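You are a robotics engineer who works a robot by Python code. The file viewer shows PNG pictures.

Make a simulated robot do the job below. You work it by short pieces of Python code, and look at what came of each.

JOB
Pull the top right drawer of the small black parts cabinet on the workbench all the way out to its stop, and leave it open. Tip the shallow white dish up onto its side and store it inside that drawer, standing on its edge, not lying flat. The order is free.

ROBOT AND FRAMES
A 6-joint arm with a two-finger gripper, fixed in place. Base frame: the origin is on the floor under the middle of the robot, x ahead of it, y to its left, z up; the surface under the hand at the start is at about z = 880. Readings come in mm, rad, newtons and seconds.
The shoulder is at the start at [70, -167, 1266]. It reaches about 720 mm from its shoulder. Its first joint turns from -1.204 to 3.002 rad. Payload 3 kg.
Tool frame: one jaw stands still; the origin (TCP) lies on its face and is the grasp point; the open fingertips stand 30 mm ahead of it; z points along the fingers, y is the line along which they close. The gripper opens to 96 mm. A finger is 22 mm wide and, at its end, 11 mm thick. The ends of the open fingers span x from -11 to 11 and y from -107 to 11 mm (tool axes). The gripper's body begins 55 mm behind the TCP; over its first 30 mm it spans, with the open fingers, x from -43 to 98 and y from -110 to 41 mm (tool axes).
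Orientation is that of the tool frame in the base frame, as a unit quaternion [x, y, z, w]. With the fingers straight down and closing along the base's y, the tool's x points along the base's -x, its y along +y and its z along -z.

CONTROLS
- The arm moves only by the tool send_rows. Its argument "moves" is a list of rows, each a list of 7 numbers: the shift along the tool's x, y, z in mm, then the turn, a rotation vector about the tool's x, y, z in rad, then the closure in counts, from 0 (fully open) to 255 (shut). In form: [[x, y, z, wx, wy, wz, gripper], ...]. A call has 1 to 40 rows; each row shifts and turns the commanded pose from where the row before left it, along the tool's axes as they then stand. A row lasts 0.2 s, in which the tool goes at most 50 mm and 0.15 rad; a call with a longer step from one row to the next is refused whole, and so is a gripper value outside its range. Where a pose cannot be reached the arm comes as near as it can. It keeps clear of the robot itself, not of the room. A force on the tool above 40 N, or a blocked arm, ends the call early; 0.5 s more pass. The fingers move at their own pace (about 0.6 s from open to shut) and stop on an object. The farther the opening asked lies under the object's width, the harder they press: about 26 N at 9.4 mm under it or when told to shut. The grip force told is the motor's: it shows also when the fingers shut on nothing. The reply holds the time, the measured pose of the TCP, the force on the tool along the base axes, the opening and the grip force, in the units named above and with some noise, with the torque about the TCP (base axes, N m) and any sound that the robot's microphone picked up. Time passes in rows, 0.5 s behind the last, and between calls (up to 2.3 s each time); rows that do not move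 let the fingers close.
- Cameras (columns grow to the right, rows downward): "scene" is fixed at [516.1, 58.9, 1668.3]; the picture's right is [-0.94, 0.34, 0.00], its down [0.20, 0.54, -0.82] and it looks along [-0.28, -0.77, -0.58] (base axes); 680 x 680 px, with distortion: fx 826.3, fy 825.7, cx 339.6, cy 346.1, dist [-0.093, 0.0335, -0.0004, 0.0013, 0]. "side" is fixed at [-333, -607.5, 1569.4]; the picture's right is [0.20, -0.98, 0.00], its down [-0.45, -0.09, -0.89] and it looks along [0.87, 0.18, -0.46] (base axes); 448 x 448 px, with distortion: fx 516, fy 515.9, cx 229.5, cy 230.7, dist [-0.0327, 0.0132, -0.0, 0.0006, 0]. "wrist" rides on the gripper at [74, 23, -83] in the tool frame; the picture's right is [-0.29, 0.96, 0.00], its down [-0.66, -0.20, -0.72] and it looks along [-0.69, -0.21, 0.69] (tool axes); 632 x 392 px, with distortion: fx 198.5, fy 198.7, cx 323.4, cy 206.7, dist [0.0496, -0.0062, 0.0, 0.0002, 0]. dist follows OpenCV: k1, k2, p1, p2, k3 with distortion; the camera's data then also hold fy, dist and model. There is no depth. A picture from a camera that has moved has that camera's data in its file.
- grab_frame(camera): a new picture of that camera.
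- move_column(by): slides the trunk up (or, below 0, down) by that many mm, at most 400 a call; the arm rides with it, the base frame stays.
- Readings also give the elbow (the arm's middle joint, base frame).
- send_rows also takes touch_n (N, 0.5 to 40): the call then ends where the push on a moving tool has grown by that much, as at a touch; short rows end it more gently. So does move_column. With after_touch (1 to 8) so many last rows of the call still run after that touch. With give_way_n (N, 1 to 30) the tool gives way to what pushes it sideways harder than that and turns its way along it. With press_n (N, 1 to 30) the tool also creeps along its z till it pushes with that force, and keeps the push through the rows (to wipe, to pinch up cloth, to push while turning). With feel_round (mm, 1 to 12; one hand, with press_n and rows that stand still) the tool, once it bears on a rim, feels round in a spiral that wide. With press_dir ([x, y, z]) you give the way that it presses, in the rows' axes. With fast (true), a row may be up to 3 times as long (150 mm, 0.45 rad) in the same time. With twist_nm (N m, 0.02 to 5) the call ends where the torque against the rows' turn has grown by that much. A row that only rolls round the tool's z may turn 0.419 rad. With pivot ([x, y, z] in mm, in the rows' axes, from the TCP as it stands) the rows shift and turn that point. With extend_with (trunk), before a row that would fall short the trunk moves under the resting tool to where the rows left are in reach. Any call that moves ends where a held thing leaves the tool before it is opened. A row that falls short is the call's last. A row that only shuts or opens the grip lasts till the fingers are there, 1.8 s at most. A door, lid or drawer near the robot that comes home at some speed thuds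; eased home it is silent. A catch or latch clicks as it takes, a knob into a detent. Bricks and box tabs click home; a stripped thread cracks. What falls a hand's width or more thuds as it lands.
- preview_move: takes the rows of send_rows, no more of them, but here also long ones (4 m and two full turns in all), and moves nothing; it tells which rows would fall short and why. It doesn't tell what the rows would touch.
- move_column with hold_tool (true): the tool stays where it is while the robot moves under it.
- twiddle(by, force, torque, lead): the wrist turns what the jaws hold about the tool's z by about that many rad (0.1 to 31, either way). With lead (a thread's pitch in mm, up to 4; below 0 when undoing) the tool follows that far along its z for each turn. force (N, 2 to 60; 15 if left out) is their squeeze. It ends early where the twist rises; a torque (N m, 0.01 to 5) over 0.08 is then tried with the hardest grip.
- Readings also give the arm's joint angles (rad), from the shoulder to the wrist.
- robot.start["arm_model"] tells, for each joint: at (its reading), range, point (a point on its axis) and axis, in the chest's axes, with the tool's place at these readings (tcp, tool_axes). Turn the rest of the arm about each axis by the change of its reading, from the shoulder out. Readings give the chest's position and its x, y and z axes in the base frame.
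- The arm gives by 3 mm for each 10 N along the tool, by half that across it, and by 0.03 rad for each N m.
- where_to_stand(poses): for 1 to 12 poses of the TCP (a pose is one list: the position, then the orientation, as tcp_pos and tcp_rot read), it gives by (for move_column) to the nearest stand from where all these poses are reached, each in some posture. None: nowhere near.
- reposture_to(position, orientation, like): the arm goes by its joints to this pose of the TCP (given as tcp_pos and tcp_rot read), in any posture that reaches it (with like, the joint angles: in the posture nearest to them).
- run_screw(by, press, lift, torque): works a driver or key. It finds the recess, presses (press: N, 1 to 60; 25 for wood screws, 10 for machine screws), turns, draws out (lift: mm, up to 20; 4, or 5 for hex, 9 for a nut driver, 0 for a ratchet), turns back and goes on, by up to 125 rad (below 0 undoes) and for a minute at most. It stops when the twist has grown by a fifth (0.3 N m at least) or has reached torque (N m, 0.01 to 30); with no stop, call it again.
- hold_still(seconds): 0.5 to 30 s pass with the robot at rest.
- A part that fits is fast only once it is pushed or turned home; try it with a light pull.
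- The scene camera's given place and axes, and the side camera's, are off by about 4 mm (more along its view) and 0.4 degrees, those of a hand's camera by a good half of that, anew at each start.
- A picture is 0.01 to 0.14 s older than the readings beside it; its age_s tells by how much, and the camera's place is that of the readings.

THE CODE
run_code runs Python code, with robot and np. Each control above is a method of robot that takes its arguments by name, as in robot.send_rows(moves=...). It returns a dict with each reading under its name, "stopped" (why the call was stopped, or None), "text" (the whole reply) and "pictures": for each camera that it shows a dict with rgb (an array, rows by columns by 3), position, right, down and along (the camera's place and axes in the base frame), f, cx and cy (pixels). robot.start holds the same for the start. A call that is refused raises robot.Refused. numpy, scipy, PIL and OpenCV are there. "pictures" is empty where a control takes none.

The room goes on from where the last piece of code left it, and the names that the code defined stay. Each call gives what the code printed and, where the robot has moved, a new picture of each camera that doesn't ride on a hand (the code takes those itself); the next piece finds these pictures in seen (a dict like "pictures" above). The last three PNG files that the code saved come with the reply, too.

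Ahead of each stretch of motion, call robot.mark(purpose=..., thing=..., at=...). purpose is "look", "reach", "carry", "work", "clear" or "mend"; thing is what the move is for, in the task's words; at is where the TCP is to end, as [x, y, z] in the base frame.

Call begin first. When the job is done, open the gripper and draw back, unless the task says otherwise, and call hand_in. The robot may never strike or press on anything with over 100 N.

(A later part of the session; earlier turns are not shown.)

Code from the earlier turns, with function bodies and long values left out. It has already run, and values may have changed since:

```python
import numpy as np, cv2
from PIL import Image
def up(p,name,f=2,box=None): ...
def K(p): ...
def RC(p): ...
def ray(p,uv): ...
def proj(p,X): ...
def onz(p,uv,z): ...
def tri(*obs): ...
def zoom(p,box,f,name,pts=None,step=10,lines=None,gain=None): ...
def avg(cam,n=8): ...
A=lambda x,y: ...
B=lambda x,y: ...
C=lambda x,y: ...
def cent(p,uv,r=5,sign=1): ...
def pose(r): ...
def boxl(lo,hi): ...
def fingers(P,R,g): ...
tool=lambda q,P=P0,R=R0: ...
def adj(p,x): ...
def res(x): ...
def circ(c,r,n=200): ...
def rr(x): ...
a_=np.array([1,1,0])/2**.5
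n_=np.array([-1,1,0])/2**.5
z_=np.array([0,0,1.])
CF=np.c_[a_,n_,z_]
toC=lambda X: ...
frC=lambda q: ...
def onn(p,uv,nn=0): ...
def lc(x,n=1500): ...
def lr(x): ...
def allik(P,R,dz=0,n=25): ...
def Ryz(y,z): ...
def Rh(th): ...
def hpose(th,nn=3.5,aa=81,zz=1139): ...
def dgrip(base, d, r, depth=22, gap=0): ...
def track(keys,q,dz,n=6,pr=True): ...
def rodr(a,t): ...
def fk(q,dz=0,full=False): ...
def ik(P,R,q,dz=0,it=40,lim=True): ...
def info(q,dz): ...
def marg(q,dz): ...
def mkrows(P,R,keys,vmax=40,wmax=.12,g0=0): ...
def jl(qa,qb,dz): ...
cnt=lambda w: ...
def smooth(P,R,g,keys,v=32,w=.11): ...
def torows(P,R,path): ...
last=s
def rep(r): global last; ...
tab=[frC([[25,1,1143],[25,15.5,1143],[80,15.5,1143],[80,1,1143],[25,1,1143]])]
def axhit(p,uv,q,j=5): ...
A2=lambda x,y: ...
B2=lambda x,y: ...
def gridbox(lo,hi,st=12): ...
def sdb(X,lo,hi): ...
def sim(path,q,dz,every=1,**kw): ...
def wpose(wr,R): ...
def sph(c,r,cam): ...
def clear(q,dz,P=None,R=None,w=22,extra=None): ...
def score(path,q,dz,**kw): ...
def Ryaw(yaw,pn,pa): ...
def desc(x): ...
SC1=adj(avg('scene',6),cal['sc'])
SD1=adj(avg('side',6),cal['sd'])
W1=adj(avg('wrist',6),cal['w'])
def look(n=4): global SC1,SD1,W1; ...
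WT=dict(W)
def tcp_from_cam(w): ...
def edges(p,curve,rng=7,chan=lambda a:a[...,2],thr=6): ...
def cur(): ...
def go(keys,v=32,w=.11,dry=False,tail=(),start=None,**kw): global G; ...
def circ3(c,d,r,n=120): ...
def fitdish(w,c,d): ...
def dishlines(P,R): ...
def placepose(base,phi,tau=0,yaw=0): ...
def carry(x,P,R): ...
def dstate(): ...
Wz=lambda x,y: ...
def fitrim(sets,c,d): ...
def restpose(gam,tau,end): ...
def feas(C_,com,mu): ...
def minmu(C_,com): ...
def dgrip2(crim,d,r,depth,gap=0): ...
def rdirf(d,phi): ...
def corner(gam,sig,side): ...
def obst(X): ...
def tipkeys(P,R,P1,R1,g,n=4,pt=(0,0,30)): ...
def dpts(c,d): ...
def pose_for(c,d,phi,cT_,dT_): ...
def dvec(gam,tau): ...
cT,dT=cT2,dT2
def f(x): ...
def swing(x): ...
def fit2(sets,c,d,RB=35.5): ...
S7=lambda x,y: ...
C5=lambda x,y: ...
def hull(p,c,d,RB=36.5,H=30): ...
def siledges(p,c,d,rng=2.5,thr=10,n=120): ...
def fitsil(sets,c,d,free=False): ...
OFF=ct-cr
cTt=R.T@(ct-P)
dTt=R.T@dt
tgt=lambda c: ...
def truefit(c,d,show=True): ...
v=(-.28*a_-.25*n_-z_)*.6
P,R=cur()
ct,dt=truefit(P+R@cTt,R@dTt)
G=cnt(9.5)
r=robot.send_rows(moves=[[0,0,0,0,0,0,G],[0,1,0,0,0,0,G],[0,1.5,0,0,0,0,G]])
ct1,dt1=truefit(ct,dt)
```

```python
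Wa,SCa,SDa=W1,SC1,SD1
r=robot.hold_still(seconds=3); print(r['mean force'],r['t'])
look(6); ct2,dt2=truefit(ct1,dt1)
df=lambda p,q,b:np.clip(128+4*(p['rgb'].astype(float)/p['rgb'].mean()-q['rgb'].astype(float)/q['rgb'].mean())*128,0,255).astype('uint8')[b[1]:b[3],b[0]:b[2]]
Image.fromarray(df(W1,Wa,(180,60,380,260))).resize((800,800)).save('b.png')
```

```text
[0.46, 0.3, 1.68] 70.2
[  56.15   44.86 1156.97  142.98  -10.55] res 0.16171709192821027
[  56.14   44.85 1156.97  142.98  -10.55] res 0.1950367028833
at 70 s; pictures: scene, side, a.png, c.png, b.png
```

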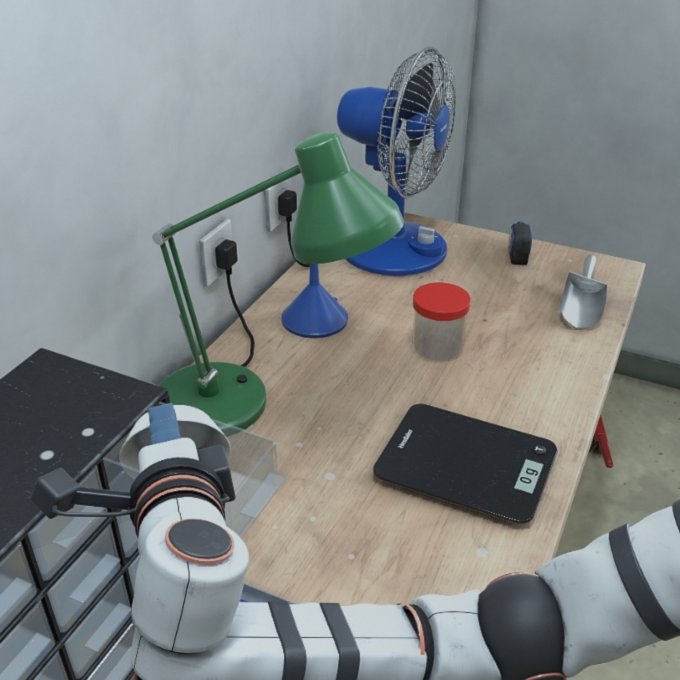

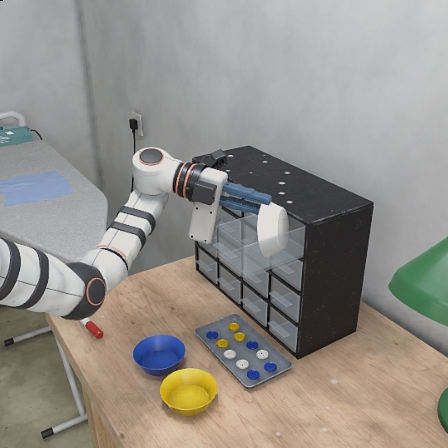

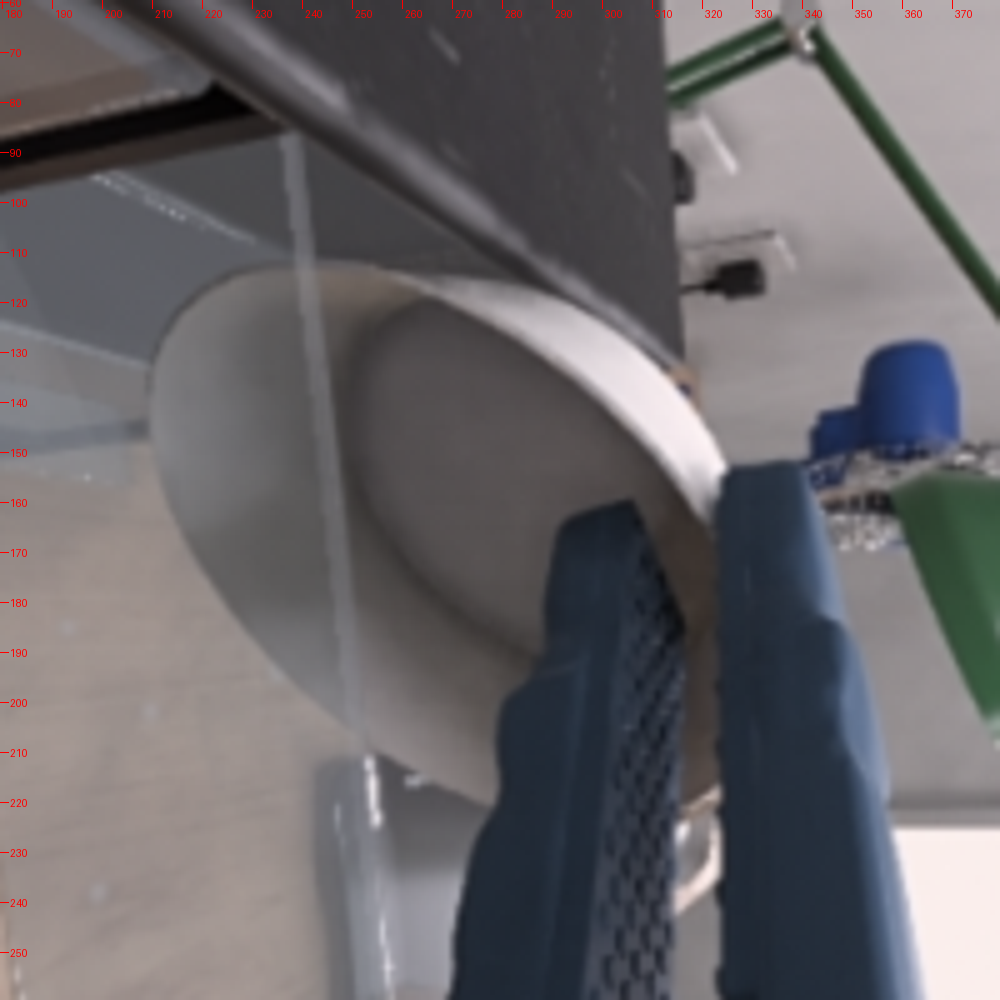

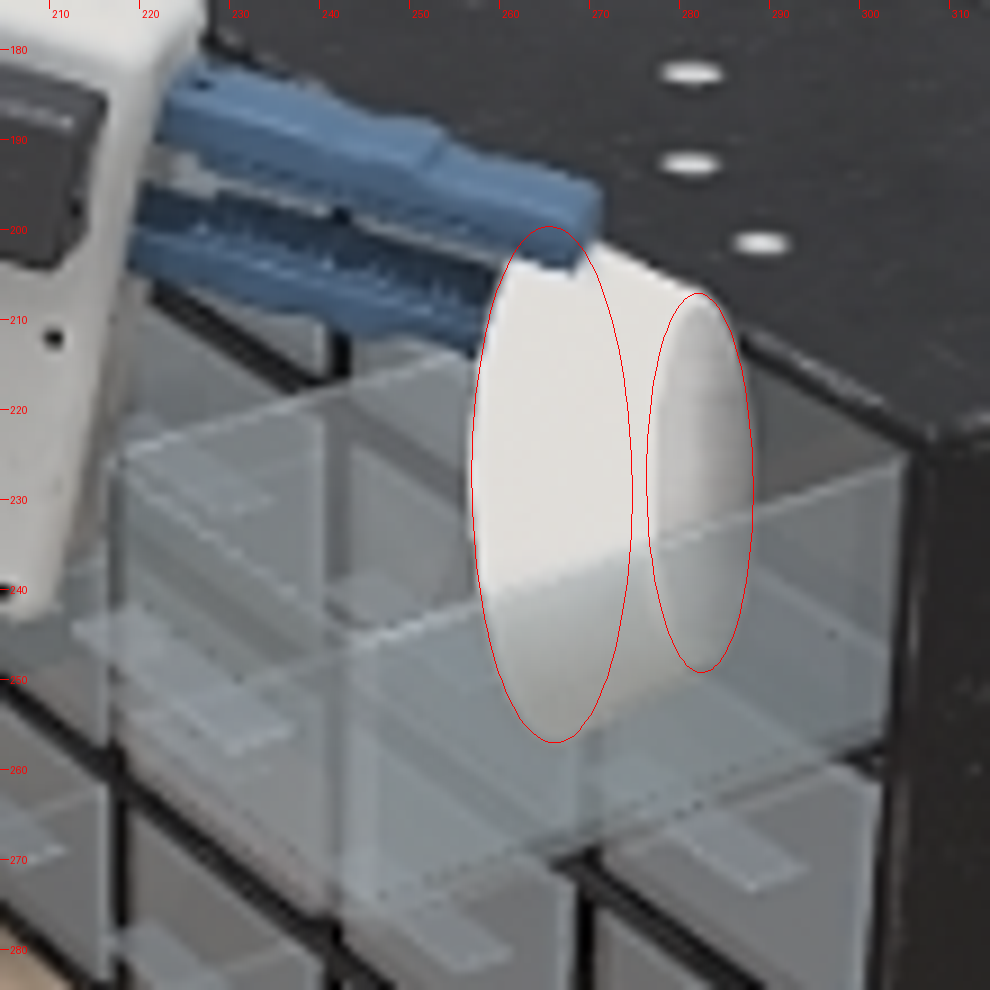

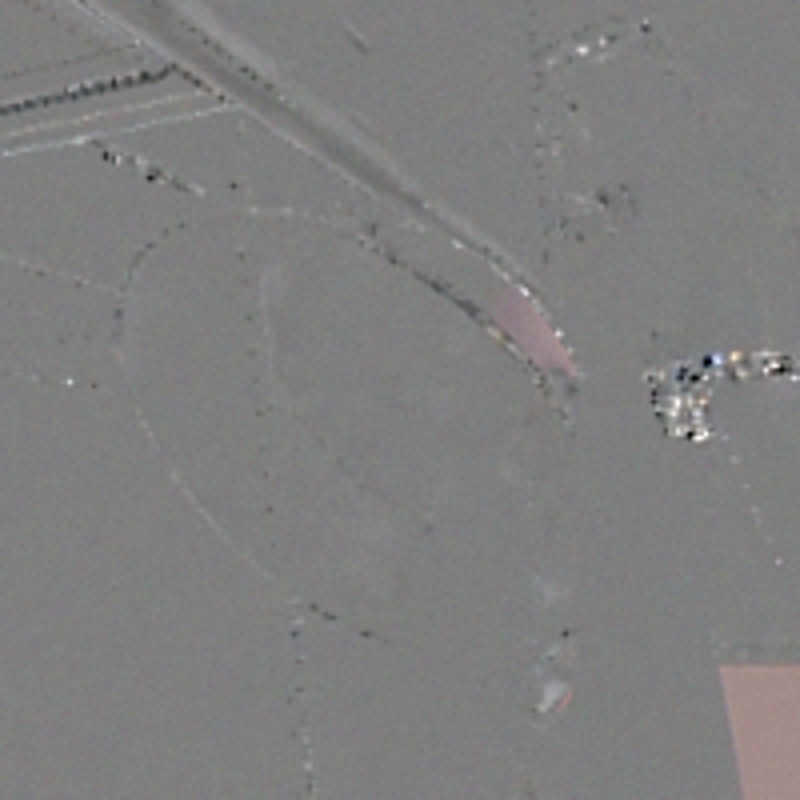

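```python
look(12)
wt=dict(WT); wt['rgb']=W1['rgb']
Z5=lambda x,y:(180+x/5-.5,60+y/5-.5)
P,R=cur(); cc=R.T@(ct2-P-OFF); dd=R.T@dt2; print('from fixed cams',cc,dd)
def topy(c,d):
    X=circ3(c,d,50,720); X=X[np.abs(X[:,0])<11]; return X[X[:,1].argmax()]
print('gripped',topy(cT,dT),'now',topy(cc,dd))
zoom(wt,(200,100,345,235),8,'a.png',lines=[circ3(cc,dd,50),circ3(cc-29.3*dd,dd,36.3)],gain=(20,190))
zoom(SD1,(235,185,290,225),20,'c.png',lines=fingers(P+OFF,R,9.9))
zoom(SC1,(130,395,210,450),14,'b.png',gain=(20,230))
```

```text
from fixed cams [ -2.53 -45.91  34.39] [ 0.08 -0.35 -0.93]
gripped [-2.83  2.87 14.11] now [-1.    0.89 16.86]
at 70 s; pictures: a.png, c.png, b.png
```

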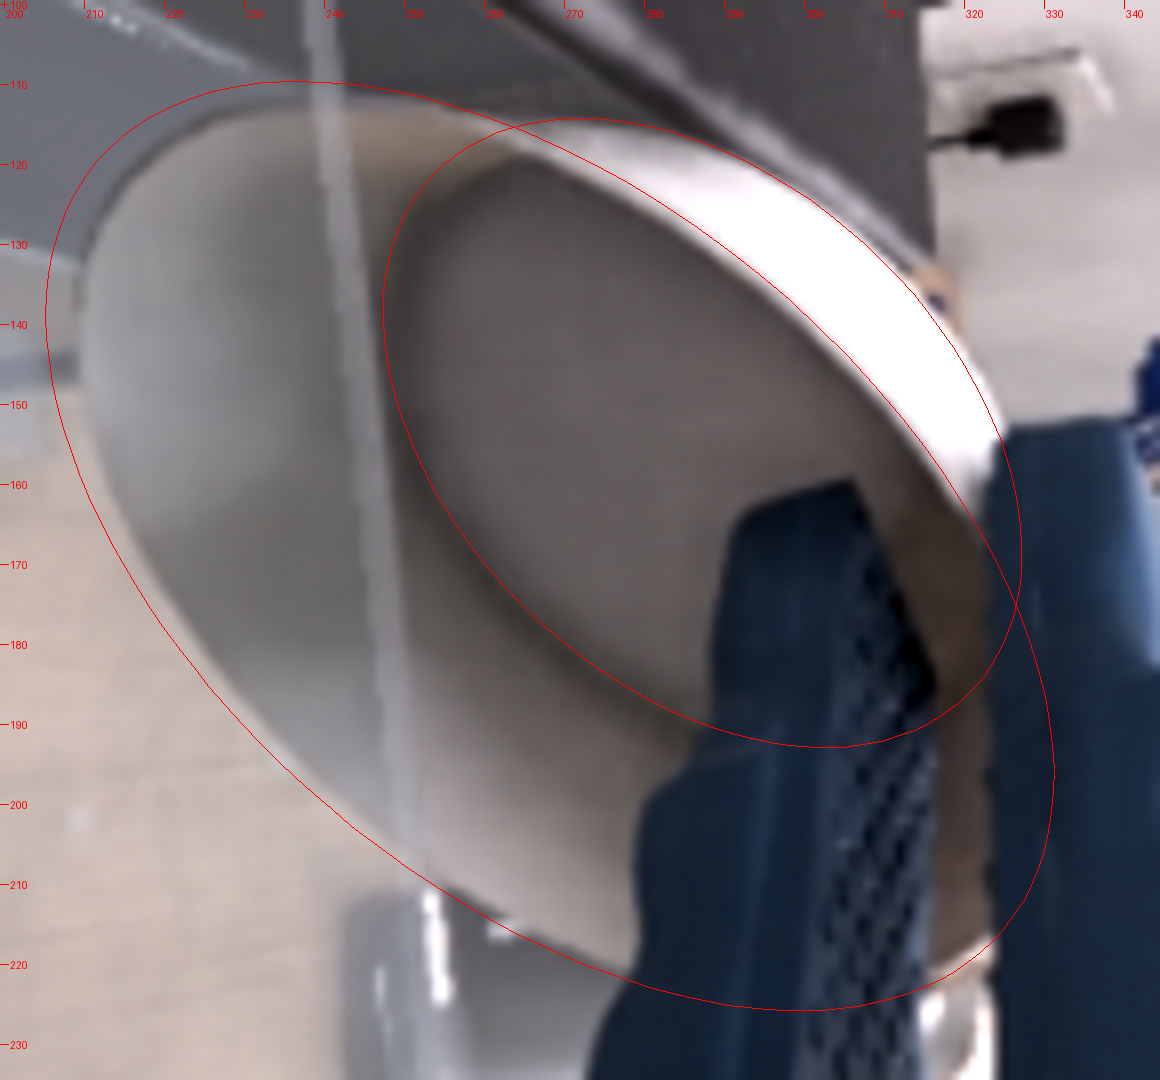

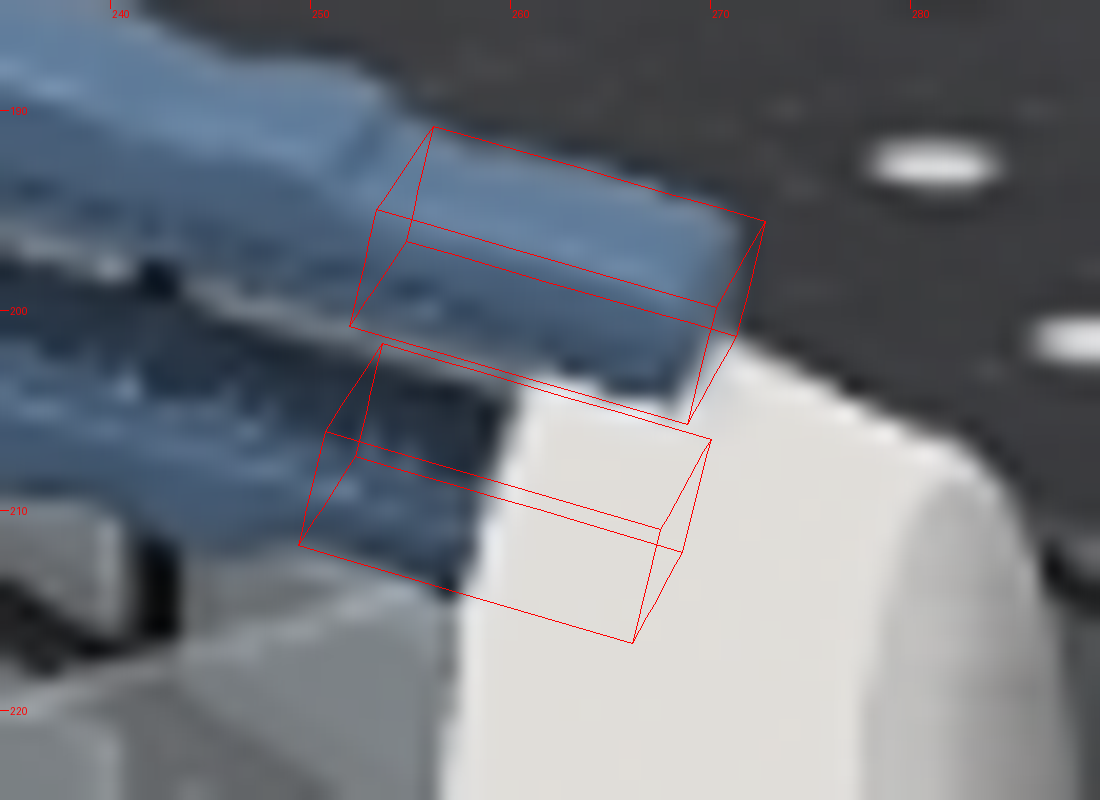

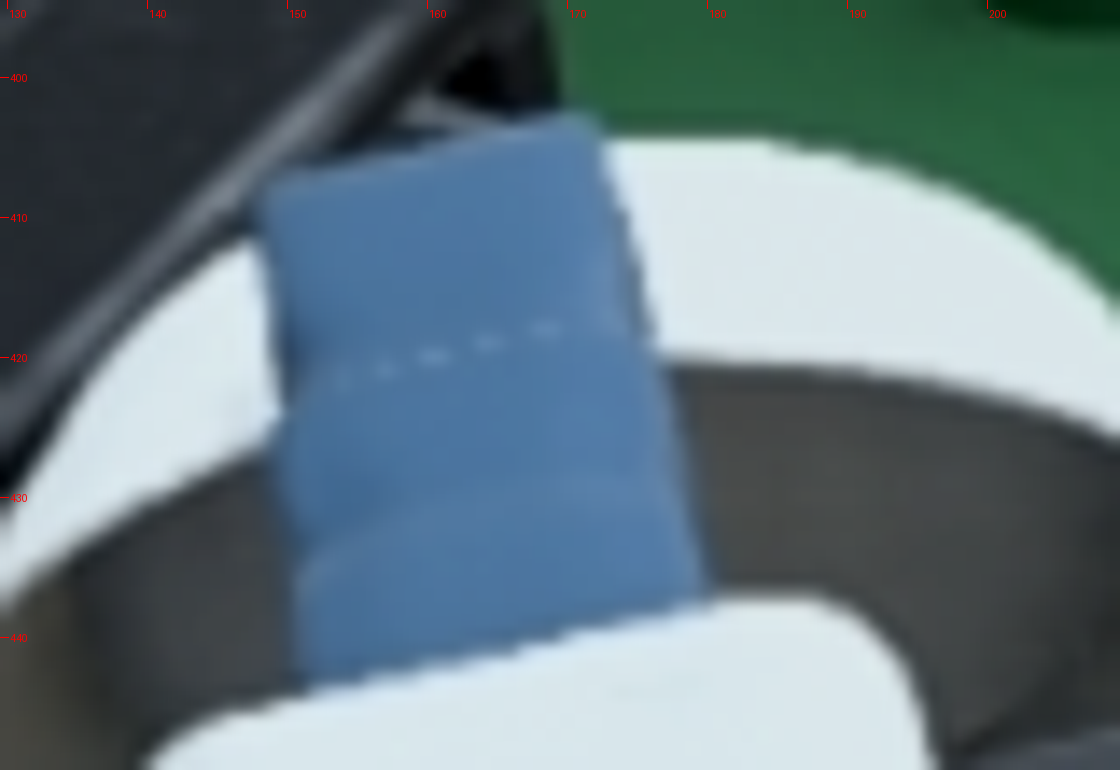

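```python
Wa,SCa,SDa=W1,SC1,SD1
robot.mark(purpose='clear',thing='shallow white dish',at=list(map(float,P+R@[0,1.3,0])))
r=robot.send_rows(moves=[[0,.65,0,0,0,0,G],[0,.65,0,0,0,0,G],[0,0,0,0,0,0,G],[0,0,0,0,0,0,G]]); rep(r)
look(6); ct3,dt3=truefit(ct2,dt2)
Image.fromarray(df(SD1,SDa,(205,175,315,285))).resize((880,880)).save('b.png')
```

```text
t: 71.1
tcp_pos: [469.6, -482.8, 1209.3]
tcp_rot: [0.768, -0.005, -0.047, 0.639]
wrist_force: [-0.1, 0.6, 0.4]
mean force: [0.04, -0.11, 0.11]
torque: [0.0, 0.0, 0.02]
grip_width: 9.9
grip_force: 0.1
joint angles: [0.681, 0.314, 0.0, 1.196, -1.133, -1.588, 2.754]
elbow: [247.7, -248.8, 1132.3]
joints allow a turn about the tool's z of: [0.175, -5.76]
trunk travel left (down, up): [-888.0, 52.0]
chest position: [1.8, -2.5, 1311.6]
chest axes: [[1.0, 0.0, -0.001], [0.0, 1.0, 0.002], [0.001, -0.002, 1.0]]
cab tcp [  81.03   57.84 1209.3 ] tip [  58.57   38.7  1203.92] F [0.35 0.49 0.4 ]
[  56.11   44.75 1156.98  143.21  -10.15] res 0.14541619590198707
[  56.12   44.73 1156.97  143.24  -10.18] res 0.18580097833489617
at 71 s; pictures: scene, side, a.png, c.png, b.png
```

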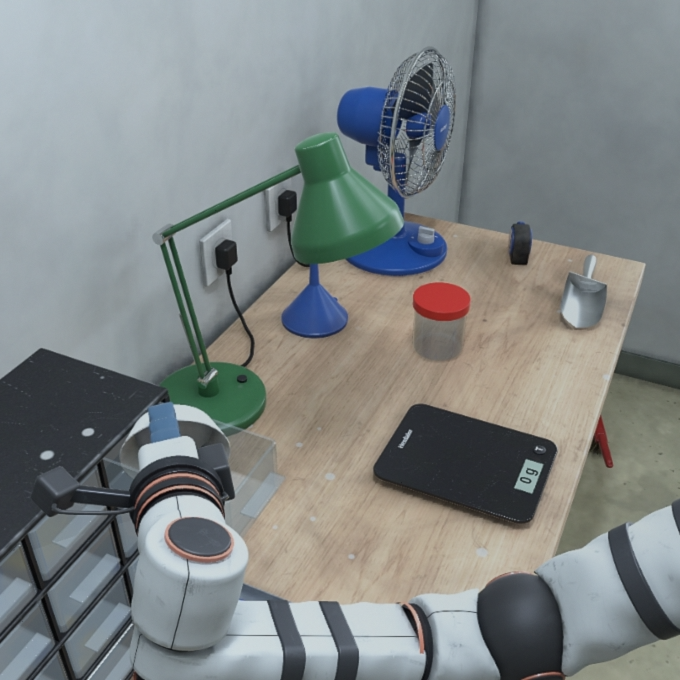

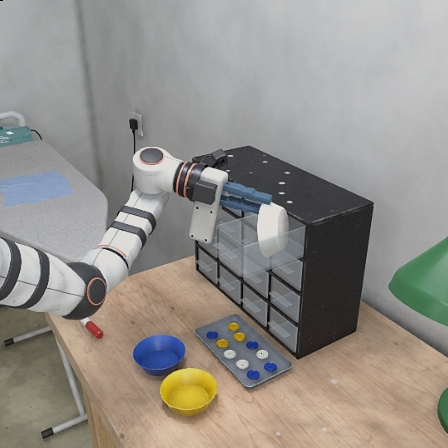

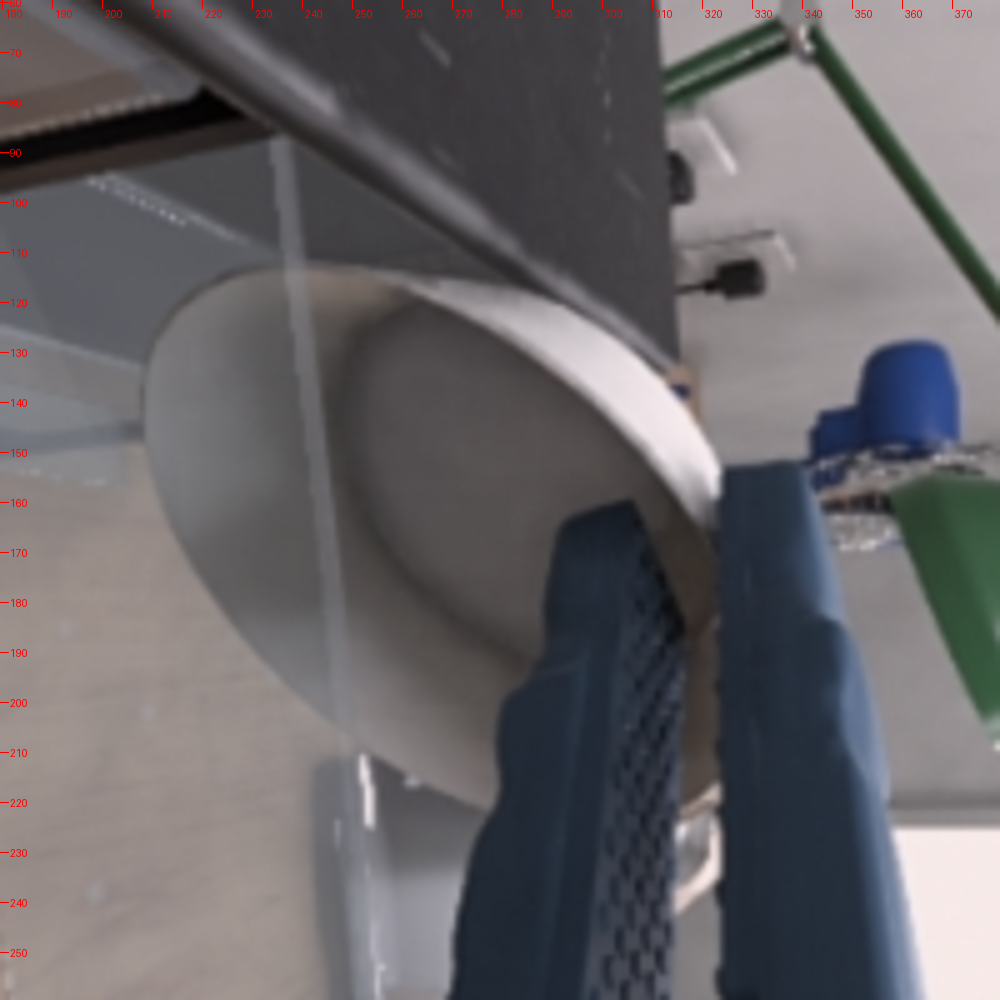

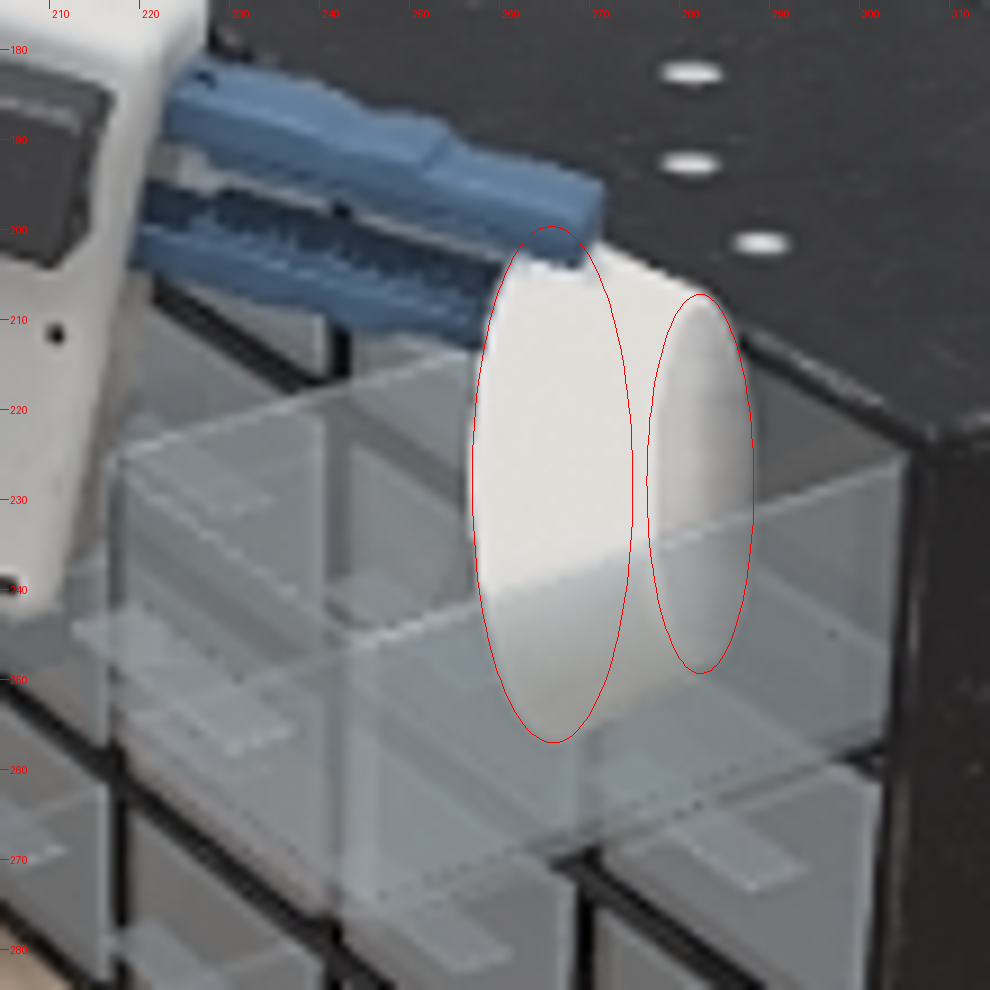

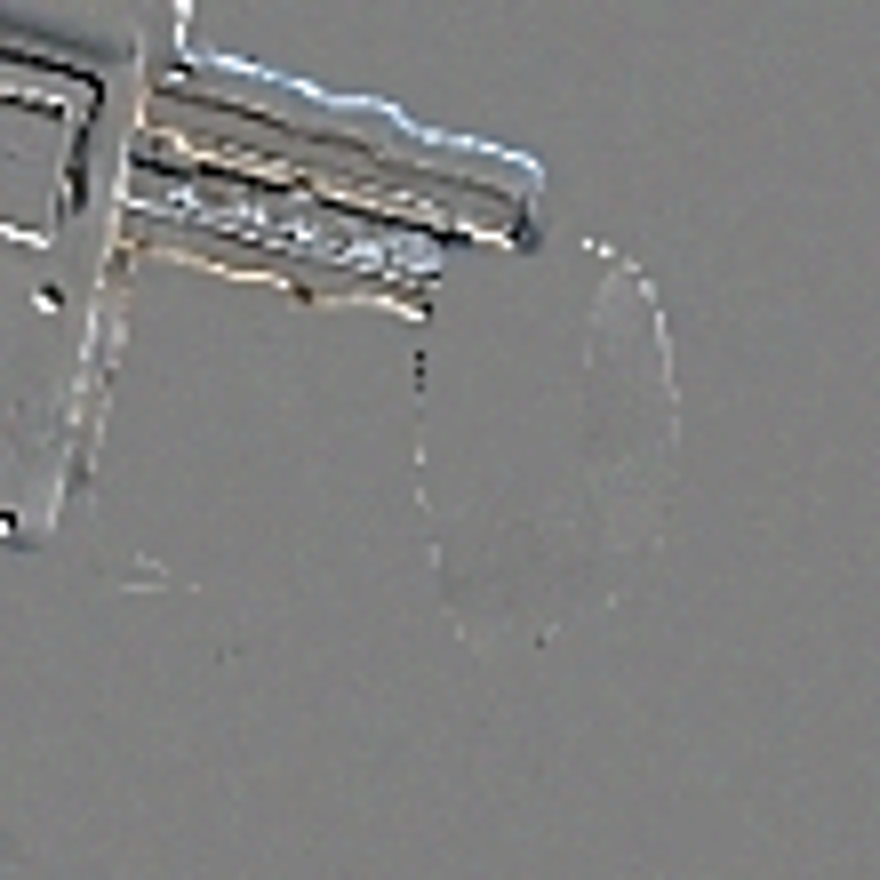

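```python
Wa,SCa,SDa=W1,SC1,SD1
P,R=cur()
robot.mark(purpose='clear',thing='shallow white dish',at=list(map(float,P+R@[0,1.6,0])))
G=cnt(13.3)
r=robot.send_rows(moves=[[0,.8,0,0,0,0,G],[0,.8,0,0,0,0,G]]); rep(r)
look(6); ct4,dt4=truefit(ct3,dt3,False); SDb=SD1; Wb=W1
r=robot.hold_still(seconds=5); print(r['mean force'],r['t'])
look(6); ct4,dt4=truefit(ct4,dt4)
Image.fromarray(np.hstack([df(SD1,SDa,(205,175,315,285)),df(SD1,SDb,(205,175,315,285))])).resize((1320,660)).save('b.png')
```

```text
t: 71.8
tcp_pos: [470.8, -483.7, 1210.6]
tcp_rot: [0.768, -0.004, -0.047, 0.638]
wrist_force: [1.3, 0.8, 0.1]
torque: [0.0, 0.01, 0.02]
grip_width: 12.6
grip_force: 0.0
joint angles: [0.684, 0.316, 0.0, 1.197, -1.131, -1.588, 2.749]
elbow: [249.8, -247.5, 1133.7]
joints allow a turn about the tool's z of: [0.175, -5.76]
trunk travel left (down, up): [-888.0, 52.0]
chest position: [1.8, -2.4, 1311.6]
chest axes: [[1.0, 0.0, -0.001], [0.0, 1.0, 0.002], [0.001, -0.002, 1.0]]
cab tcp [  81.25   56.36 1210.6 ] tip [  58.81   37.2  1205.18] F [ 1.48 -0.35  0.1 ]
[  56.04   44.68 1157.    143.24  -10.57] res 0.17296002559385215
[  56.06   44.72 1157.01  143.22  -10.48] res 0.1756087515328204
[-0.03, -0.12, -0.04] 76.8
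[  56.07   44.71 1157.    143.18  -10.51] res 0.19340607611371752
[  56.07   44.71 1157.01  143.2   -10.5 ] res 0.19654714152636643
at 77 s; pictures: scene, side, a.png, c.png, b.png
```

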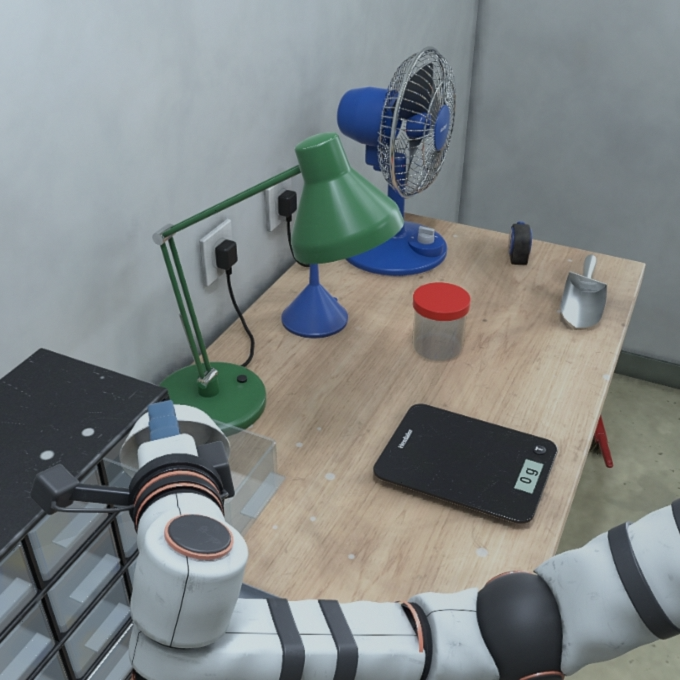

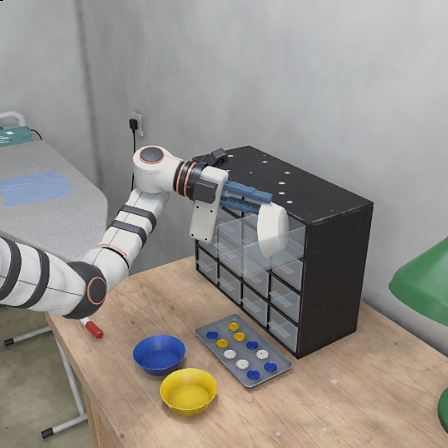

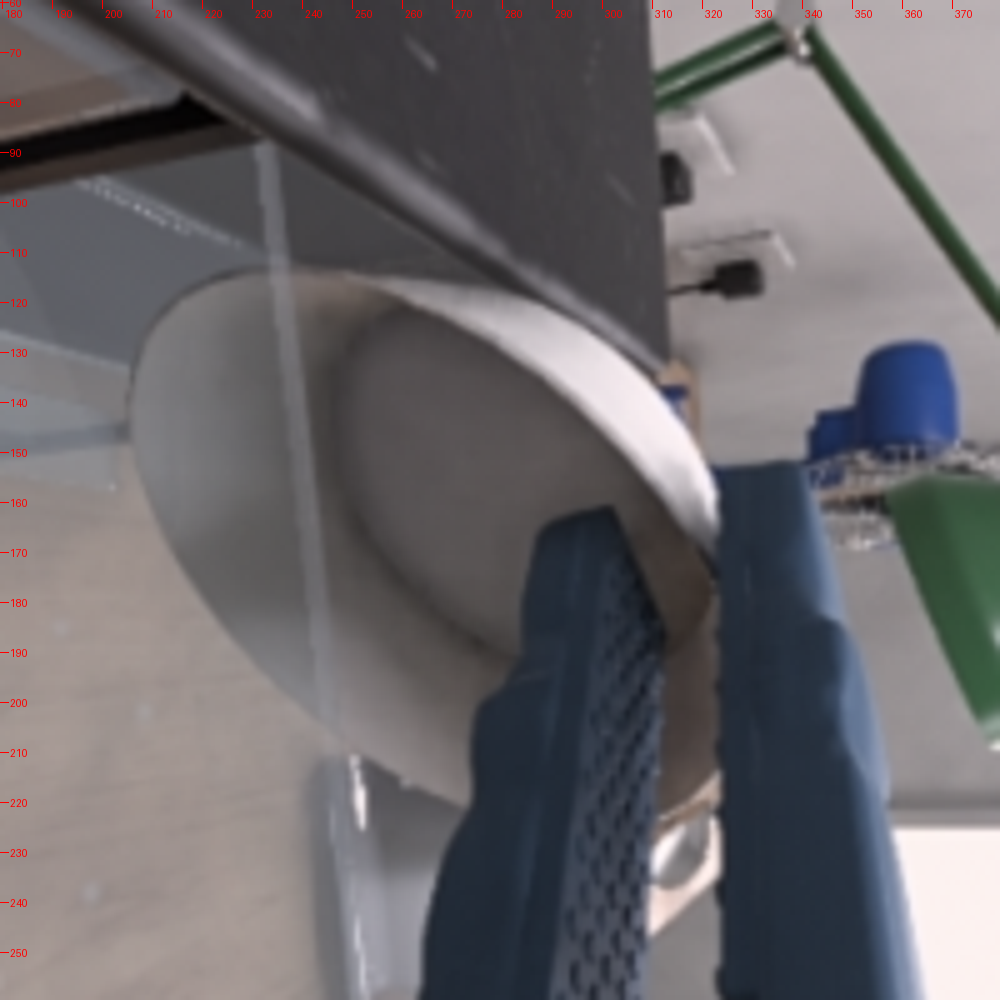

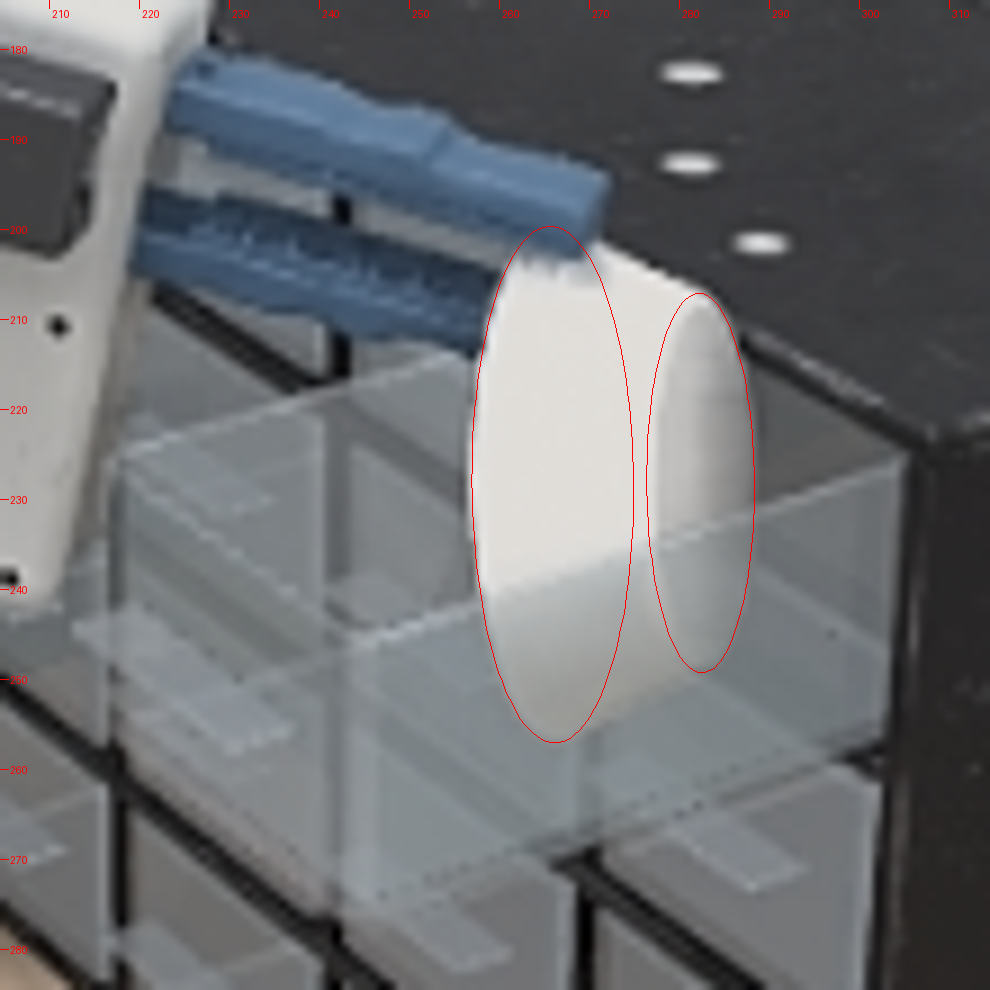

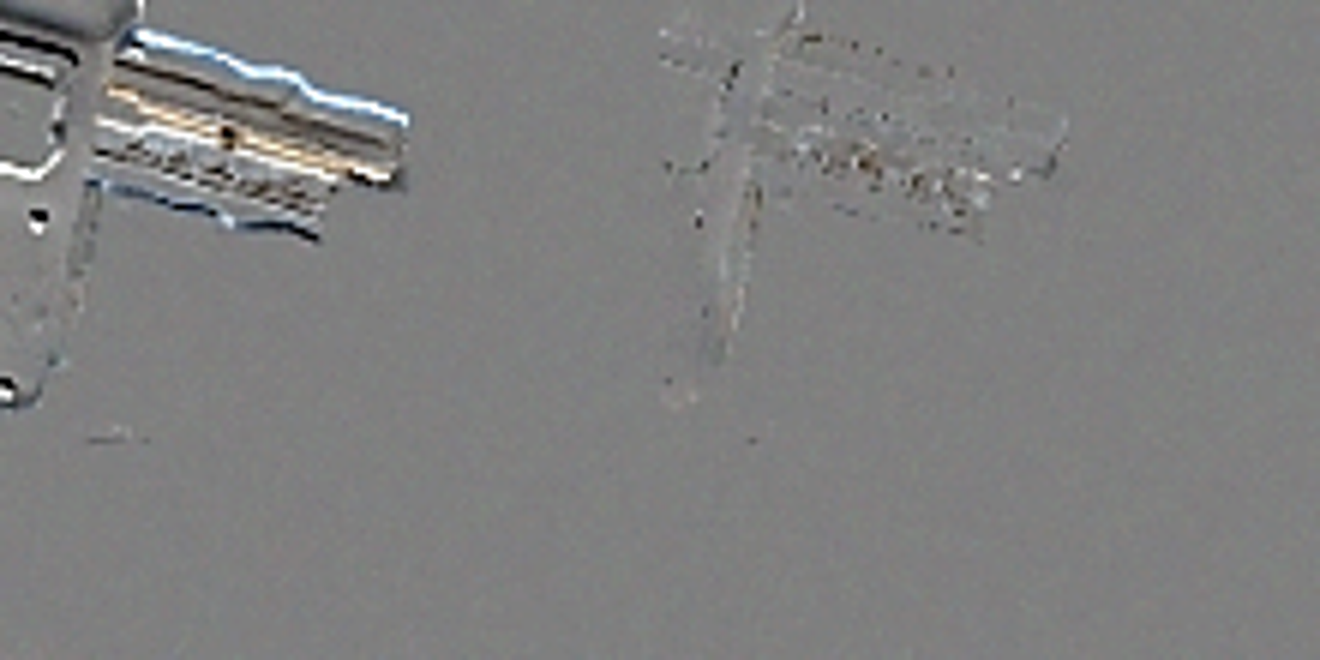

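```python
SDa=SD1
P,R=cur()
path=[(P+R@[0,y,z],R,cnt(w)) for y,z,w in ((1,-1,17),(1.5,-4,17),(1.8,-10,17),(2,-18,17),(3,-29,17))]
Pe=P+R@[0,3,-105]+85*z_-25*a_+15*n_
P1=path[-1][0]
for t,w in zip((.13,.3,.5,.7,.86,.96,1),(17,24,40,60,80,96,96)): path.append((P1+(Pe-P1)*t,R,cnt(w)))
q=sim(path,np.array(last['joint angles']),45,2)
rows=torows(P,R,path); pv=robot.preview_move(moves=rows); print(pv['text'])
if pv['text'].startswith('every'):
    robot.mark(purpose='clear',thing='shallow white dish',at=list(map(float,Pe)))
    r=robot.send_rows(moves=rows); G=0; rep(r)
    r=robot.hold_still(seconds=3)
    look(6); ct5,dt5=truefit(ct4,dt4,False)
    tab2=[t+125*n_ for t in tab]
    up(W1,'a.png',2); zoom(SC1,(70,370,310,570),5,'b.png',lines=tab2); zoom(SD1,(185,170,325,300),8,'c.png',lines=tab2)
```

```text
0 e0.00 dq0.01 [ 0.69  0.32  1.18 -1.13 -1.59  2.76] sv 0.42 elb [  91.  380. 1135.] wr [ 224.  180. 1244.] tip [  60.   39. 1204.] [(14, 'fing-wl'), (17, 'body-wf')]
2 e0.00 dq0.01 [ 0.69  0.29  1.19 -1.15 -1.6   2.75] sv 0.42 elb [  96.  382. 1135.] wr [ 231.  186. 1246.] tip [  67.   45. 1206.] [(15, 'fing-wl'), (24, 'body-wf')]
4 e0.00 dq0.03 [ 0.7   0.25  1.22 -1.19 -1.62  2.73] sv 0.43 elb [ 107.  388. 1134.] wr [ 245.  197. 1251.] tip [  81.   57. 1211.] [(16, 'fing-wl'), (36, 'fing-wf')]
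6 e0.00 dq0.06 [ 0.73  0.21  1.3  -1.24 -1.67  2.62] sv 0.46 elb [ 119.  391. 1137.] wr [ 255.  217. 1281.] tip [  90.   76. 1240.] [(37, 'fing-wl'), (47, 'fing-wf')]
8 e0.00 dq0.07 [ 0.79  0.14  1.38 -1.32 -1.71  2.48] sv 0.49 elb [ 139.  394. 1148.] wr [ 267.  242. 1320.] tip [ 103.  101. 1280.] [(44, 'fing-wf'), (44, 'fing-wl')]
10 e0.00 dq0.03 [ 0.84  0.1   1.42 -1.38 -1.73  2.4 ] sv 0.50 elb [ 155.  396. 1157.] wr [ 276.  258. 1346.] tip [ 111.  118. 1306.] [(42, 'fing-wf'), (42, 'fing-wl')]
11 e0.00 dq0.01 [ 0.85  0.09  1.42 -1.39 -1.74  2.39] sv 0.50 elb [ 157.  396. 1159.] wr [ 277.  261. 1350.] tip [ 113.  120. 1310.] [(47, 'fing-wf'), (47, 'fing-wl')]
every row is in reach
t: 79.6
tcp_pos: [448.8, -386.3, 1316.8]
tcp_rot: [0.767, -0.006, -0.046, 0.64]
wrist_force: [-0.4, -0.1, 0.7]
torque: [0.0, 0.04, 0.0]
grip_width: 96.0
grip_force: 0.0
joint angles: [0.848, 0.084, 0.0, 1.436, -1.405, -1.735, 2.377]
elbow: [282.2, -186.6, 1158.1]
joints allow a turn about the tool's z of: [0.524, -5.236]
trunk travel left (down, up): [-888.0, 52.0]
chest position: [1.5, -1.9, 1310.3]
chest axes: [[1.0, 0.0, -0.0011], [0.0, 1.0, 0.0015], [0.0011, -0.0015, 1.0]]
cab tcp [ 134.56  140.78 1316.8 ] tip [ 112.09  121.63 1311.5 ] F [-0.35  0.21  0.7 ]
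[  56.06   44.74 1157.07  143.29  -10.41] res 0.16021158562847404
[  56.08   44.72 1157.05  143.26  -10.46] res 0.17320843890615834
at 83 s; pictures: scene, side, a.png, b.png, c.png
```

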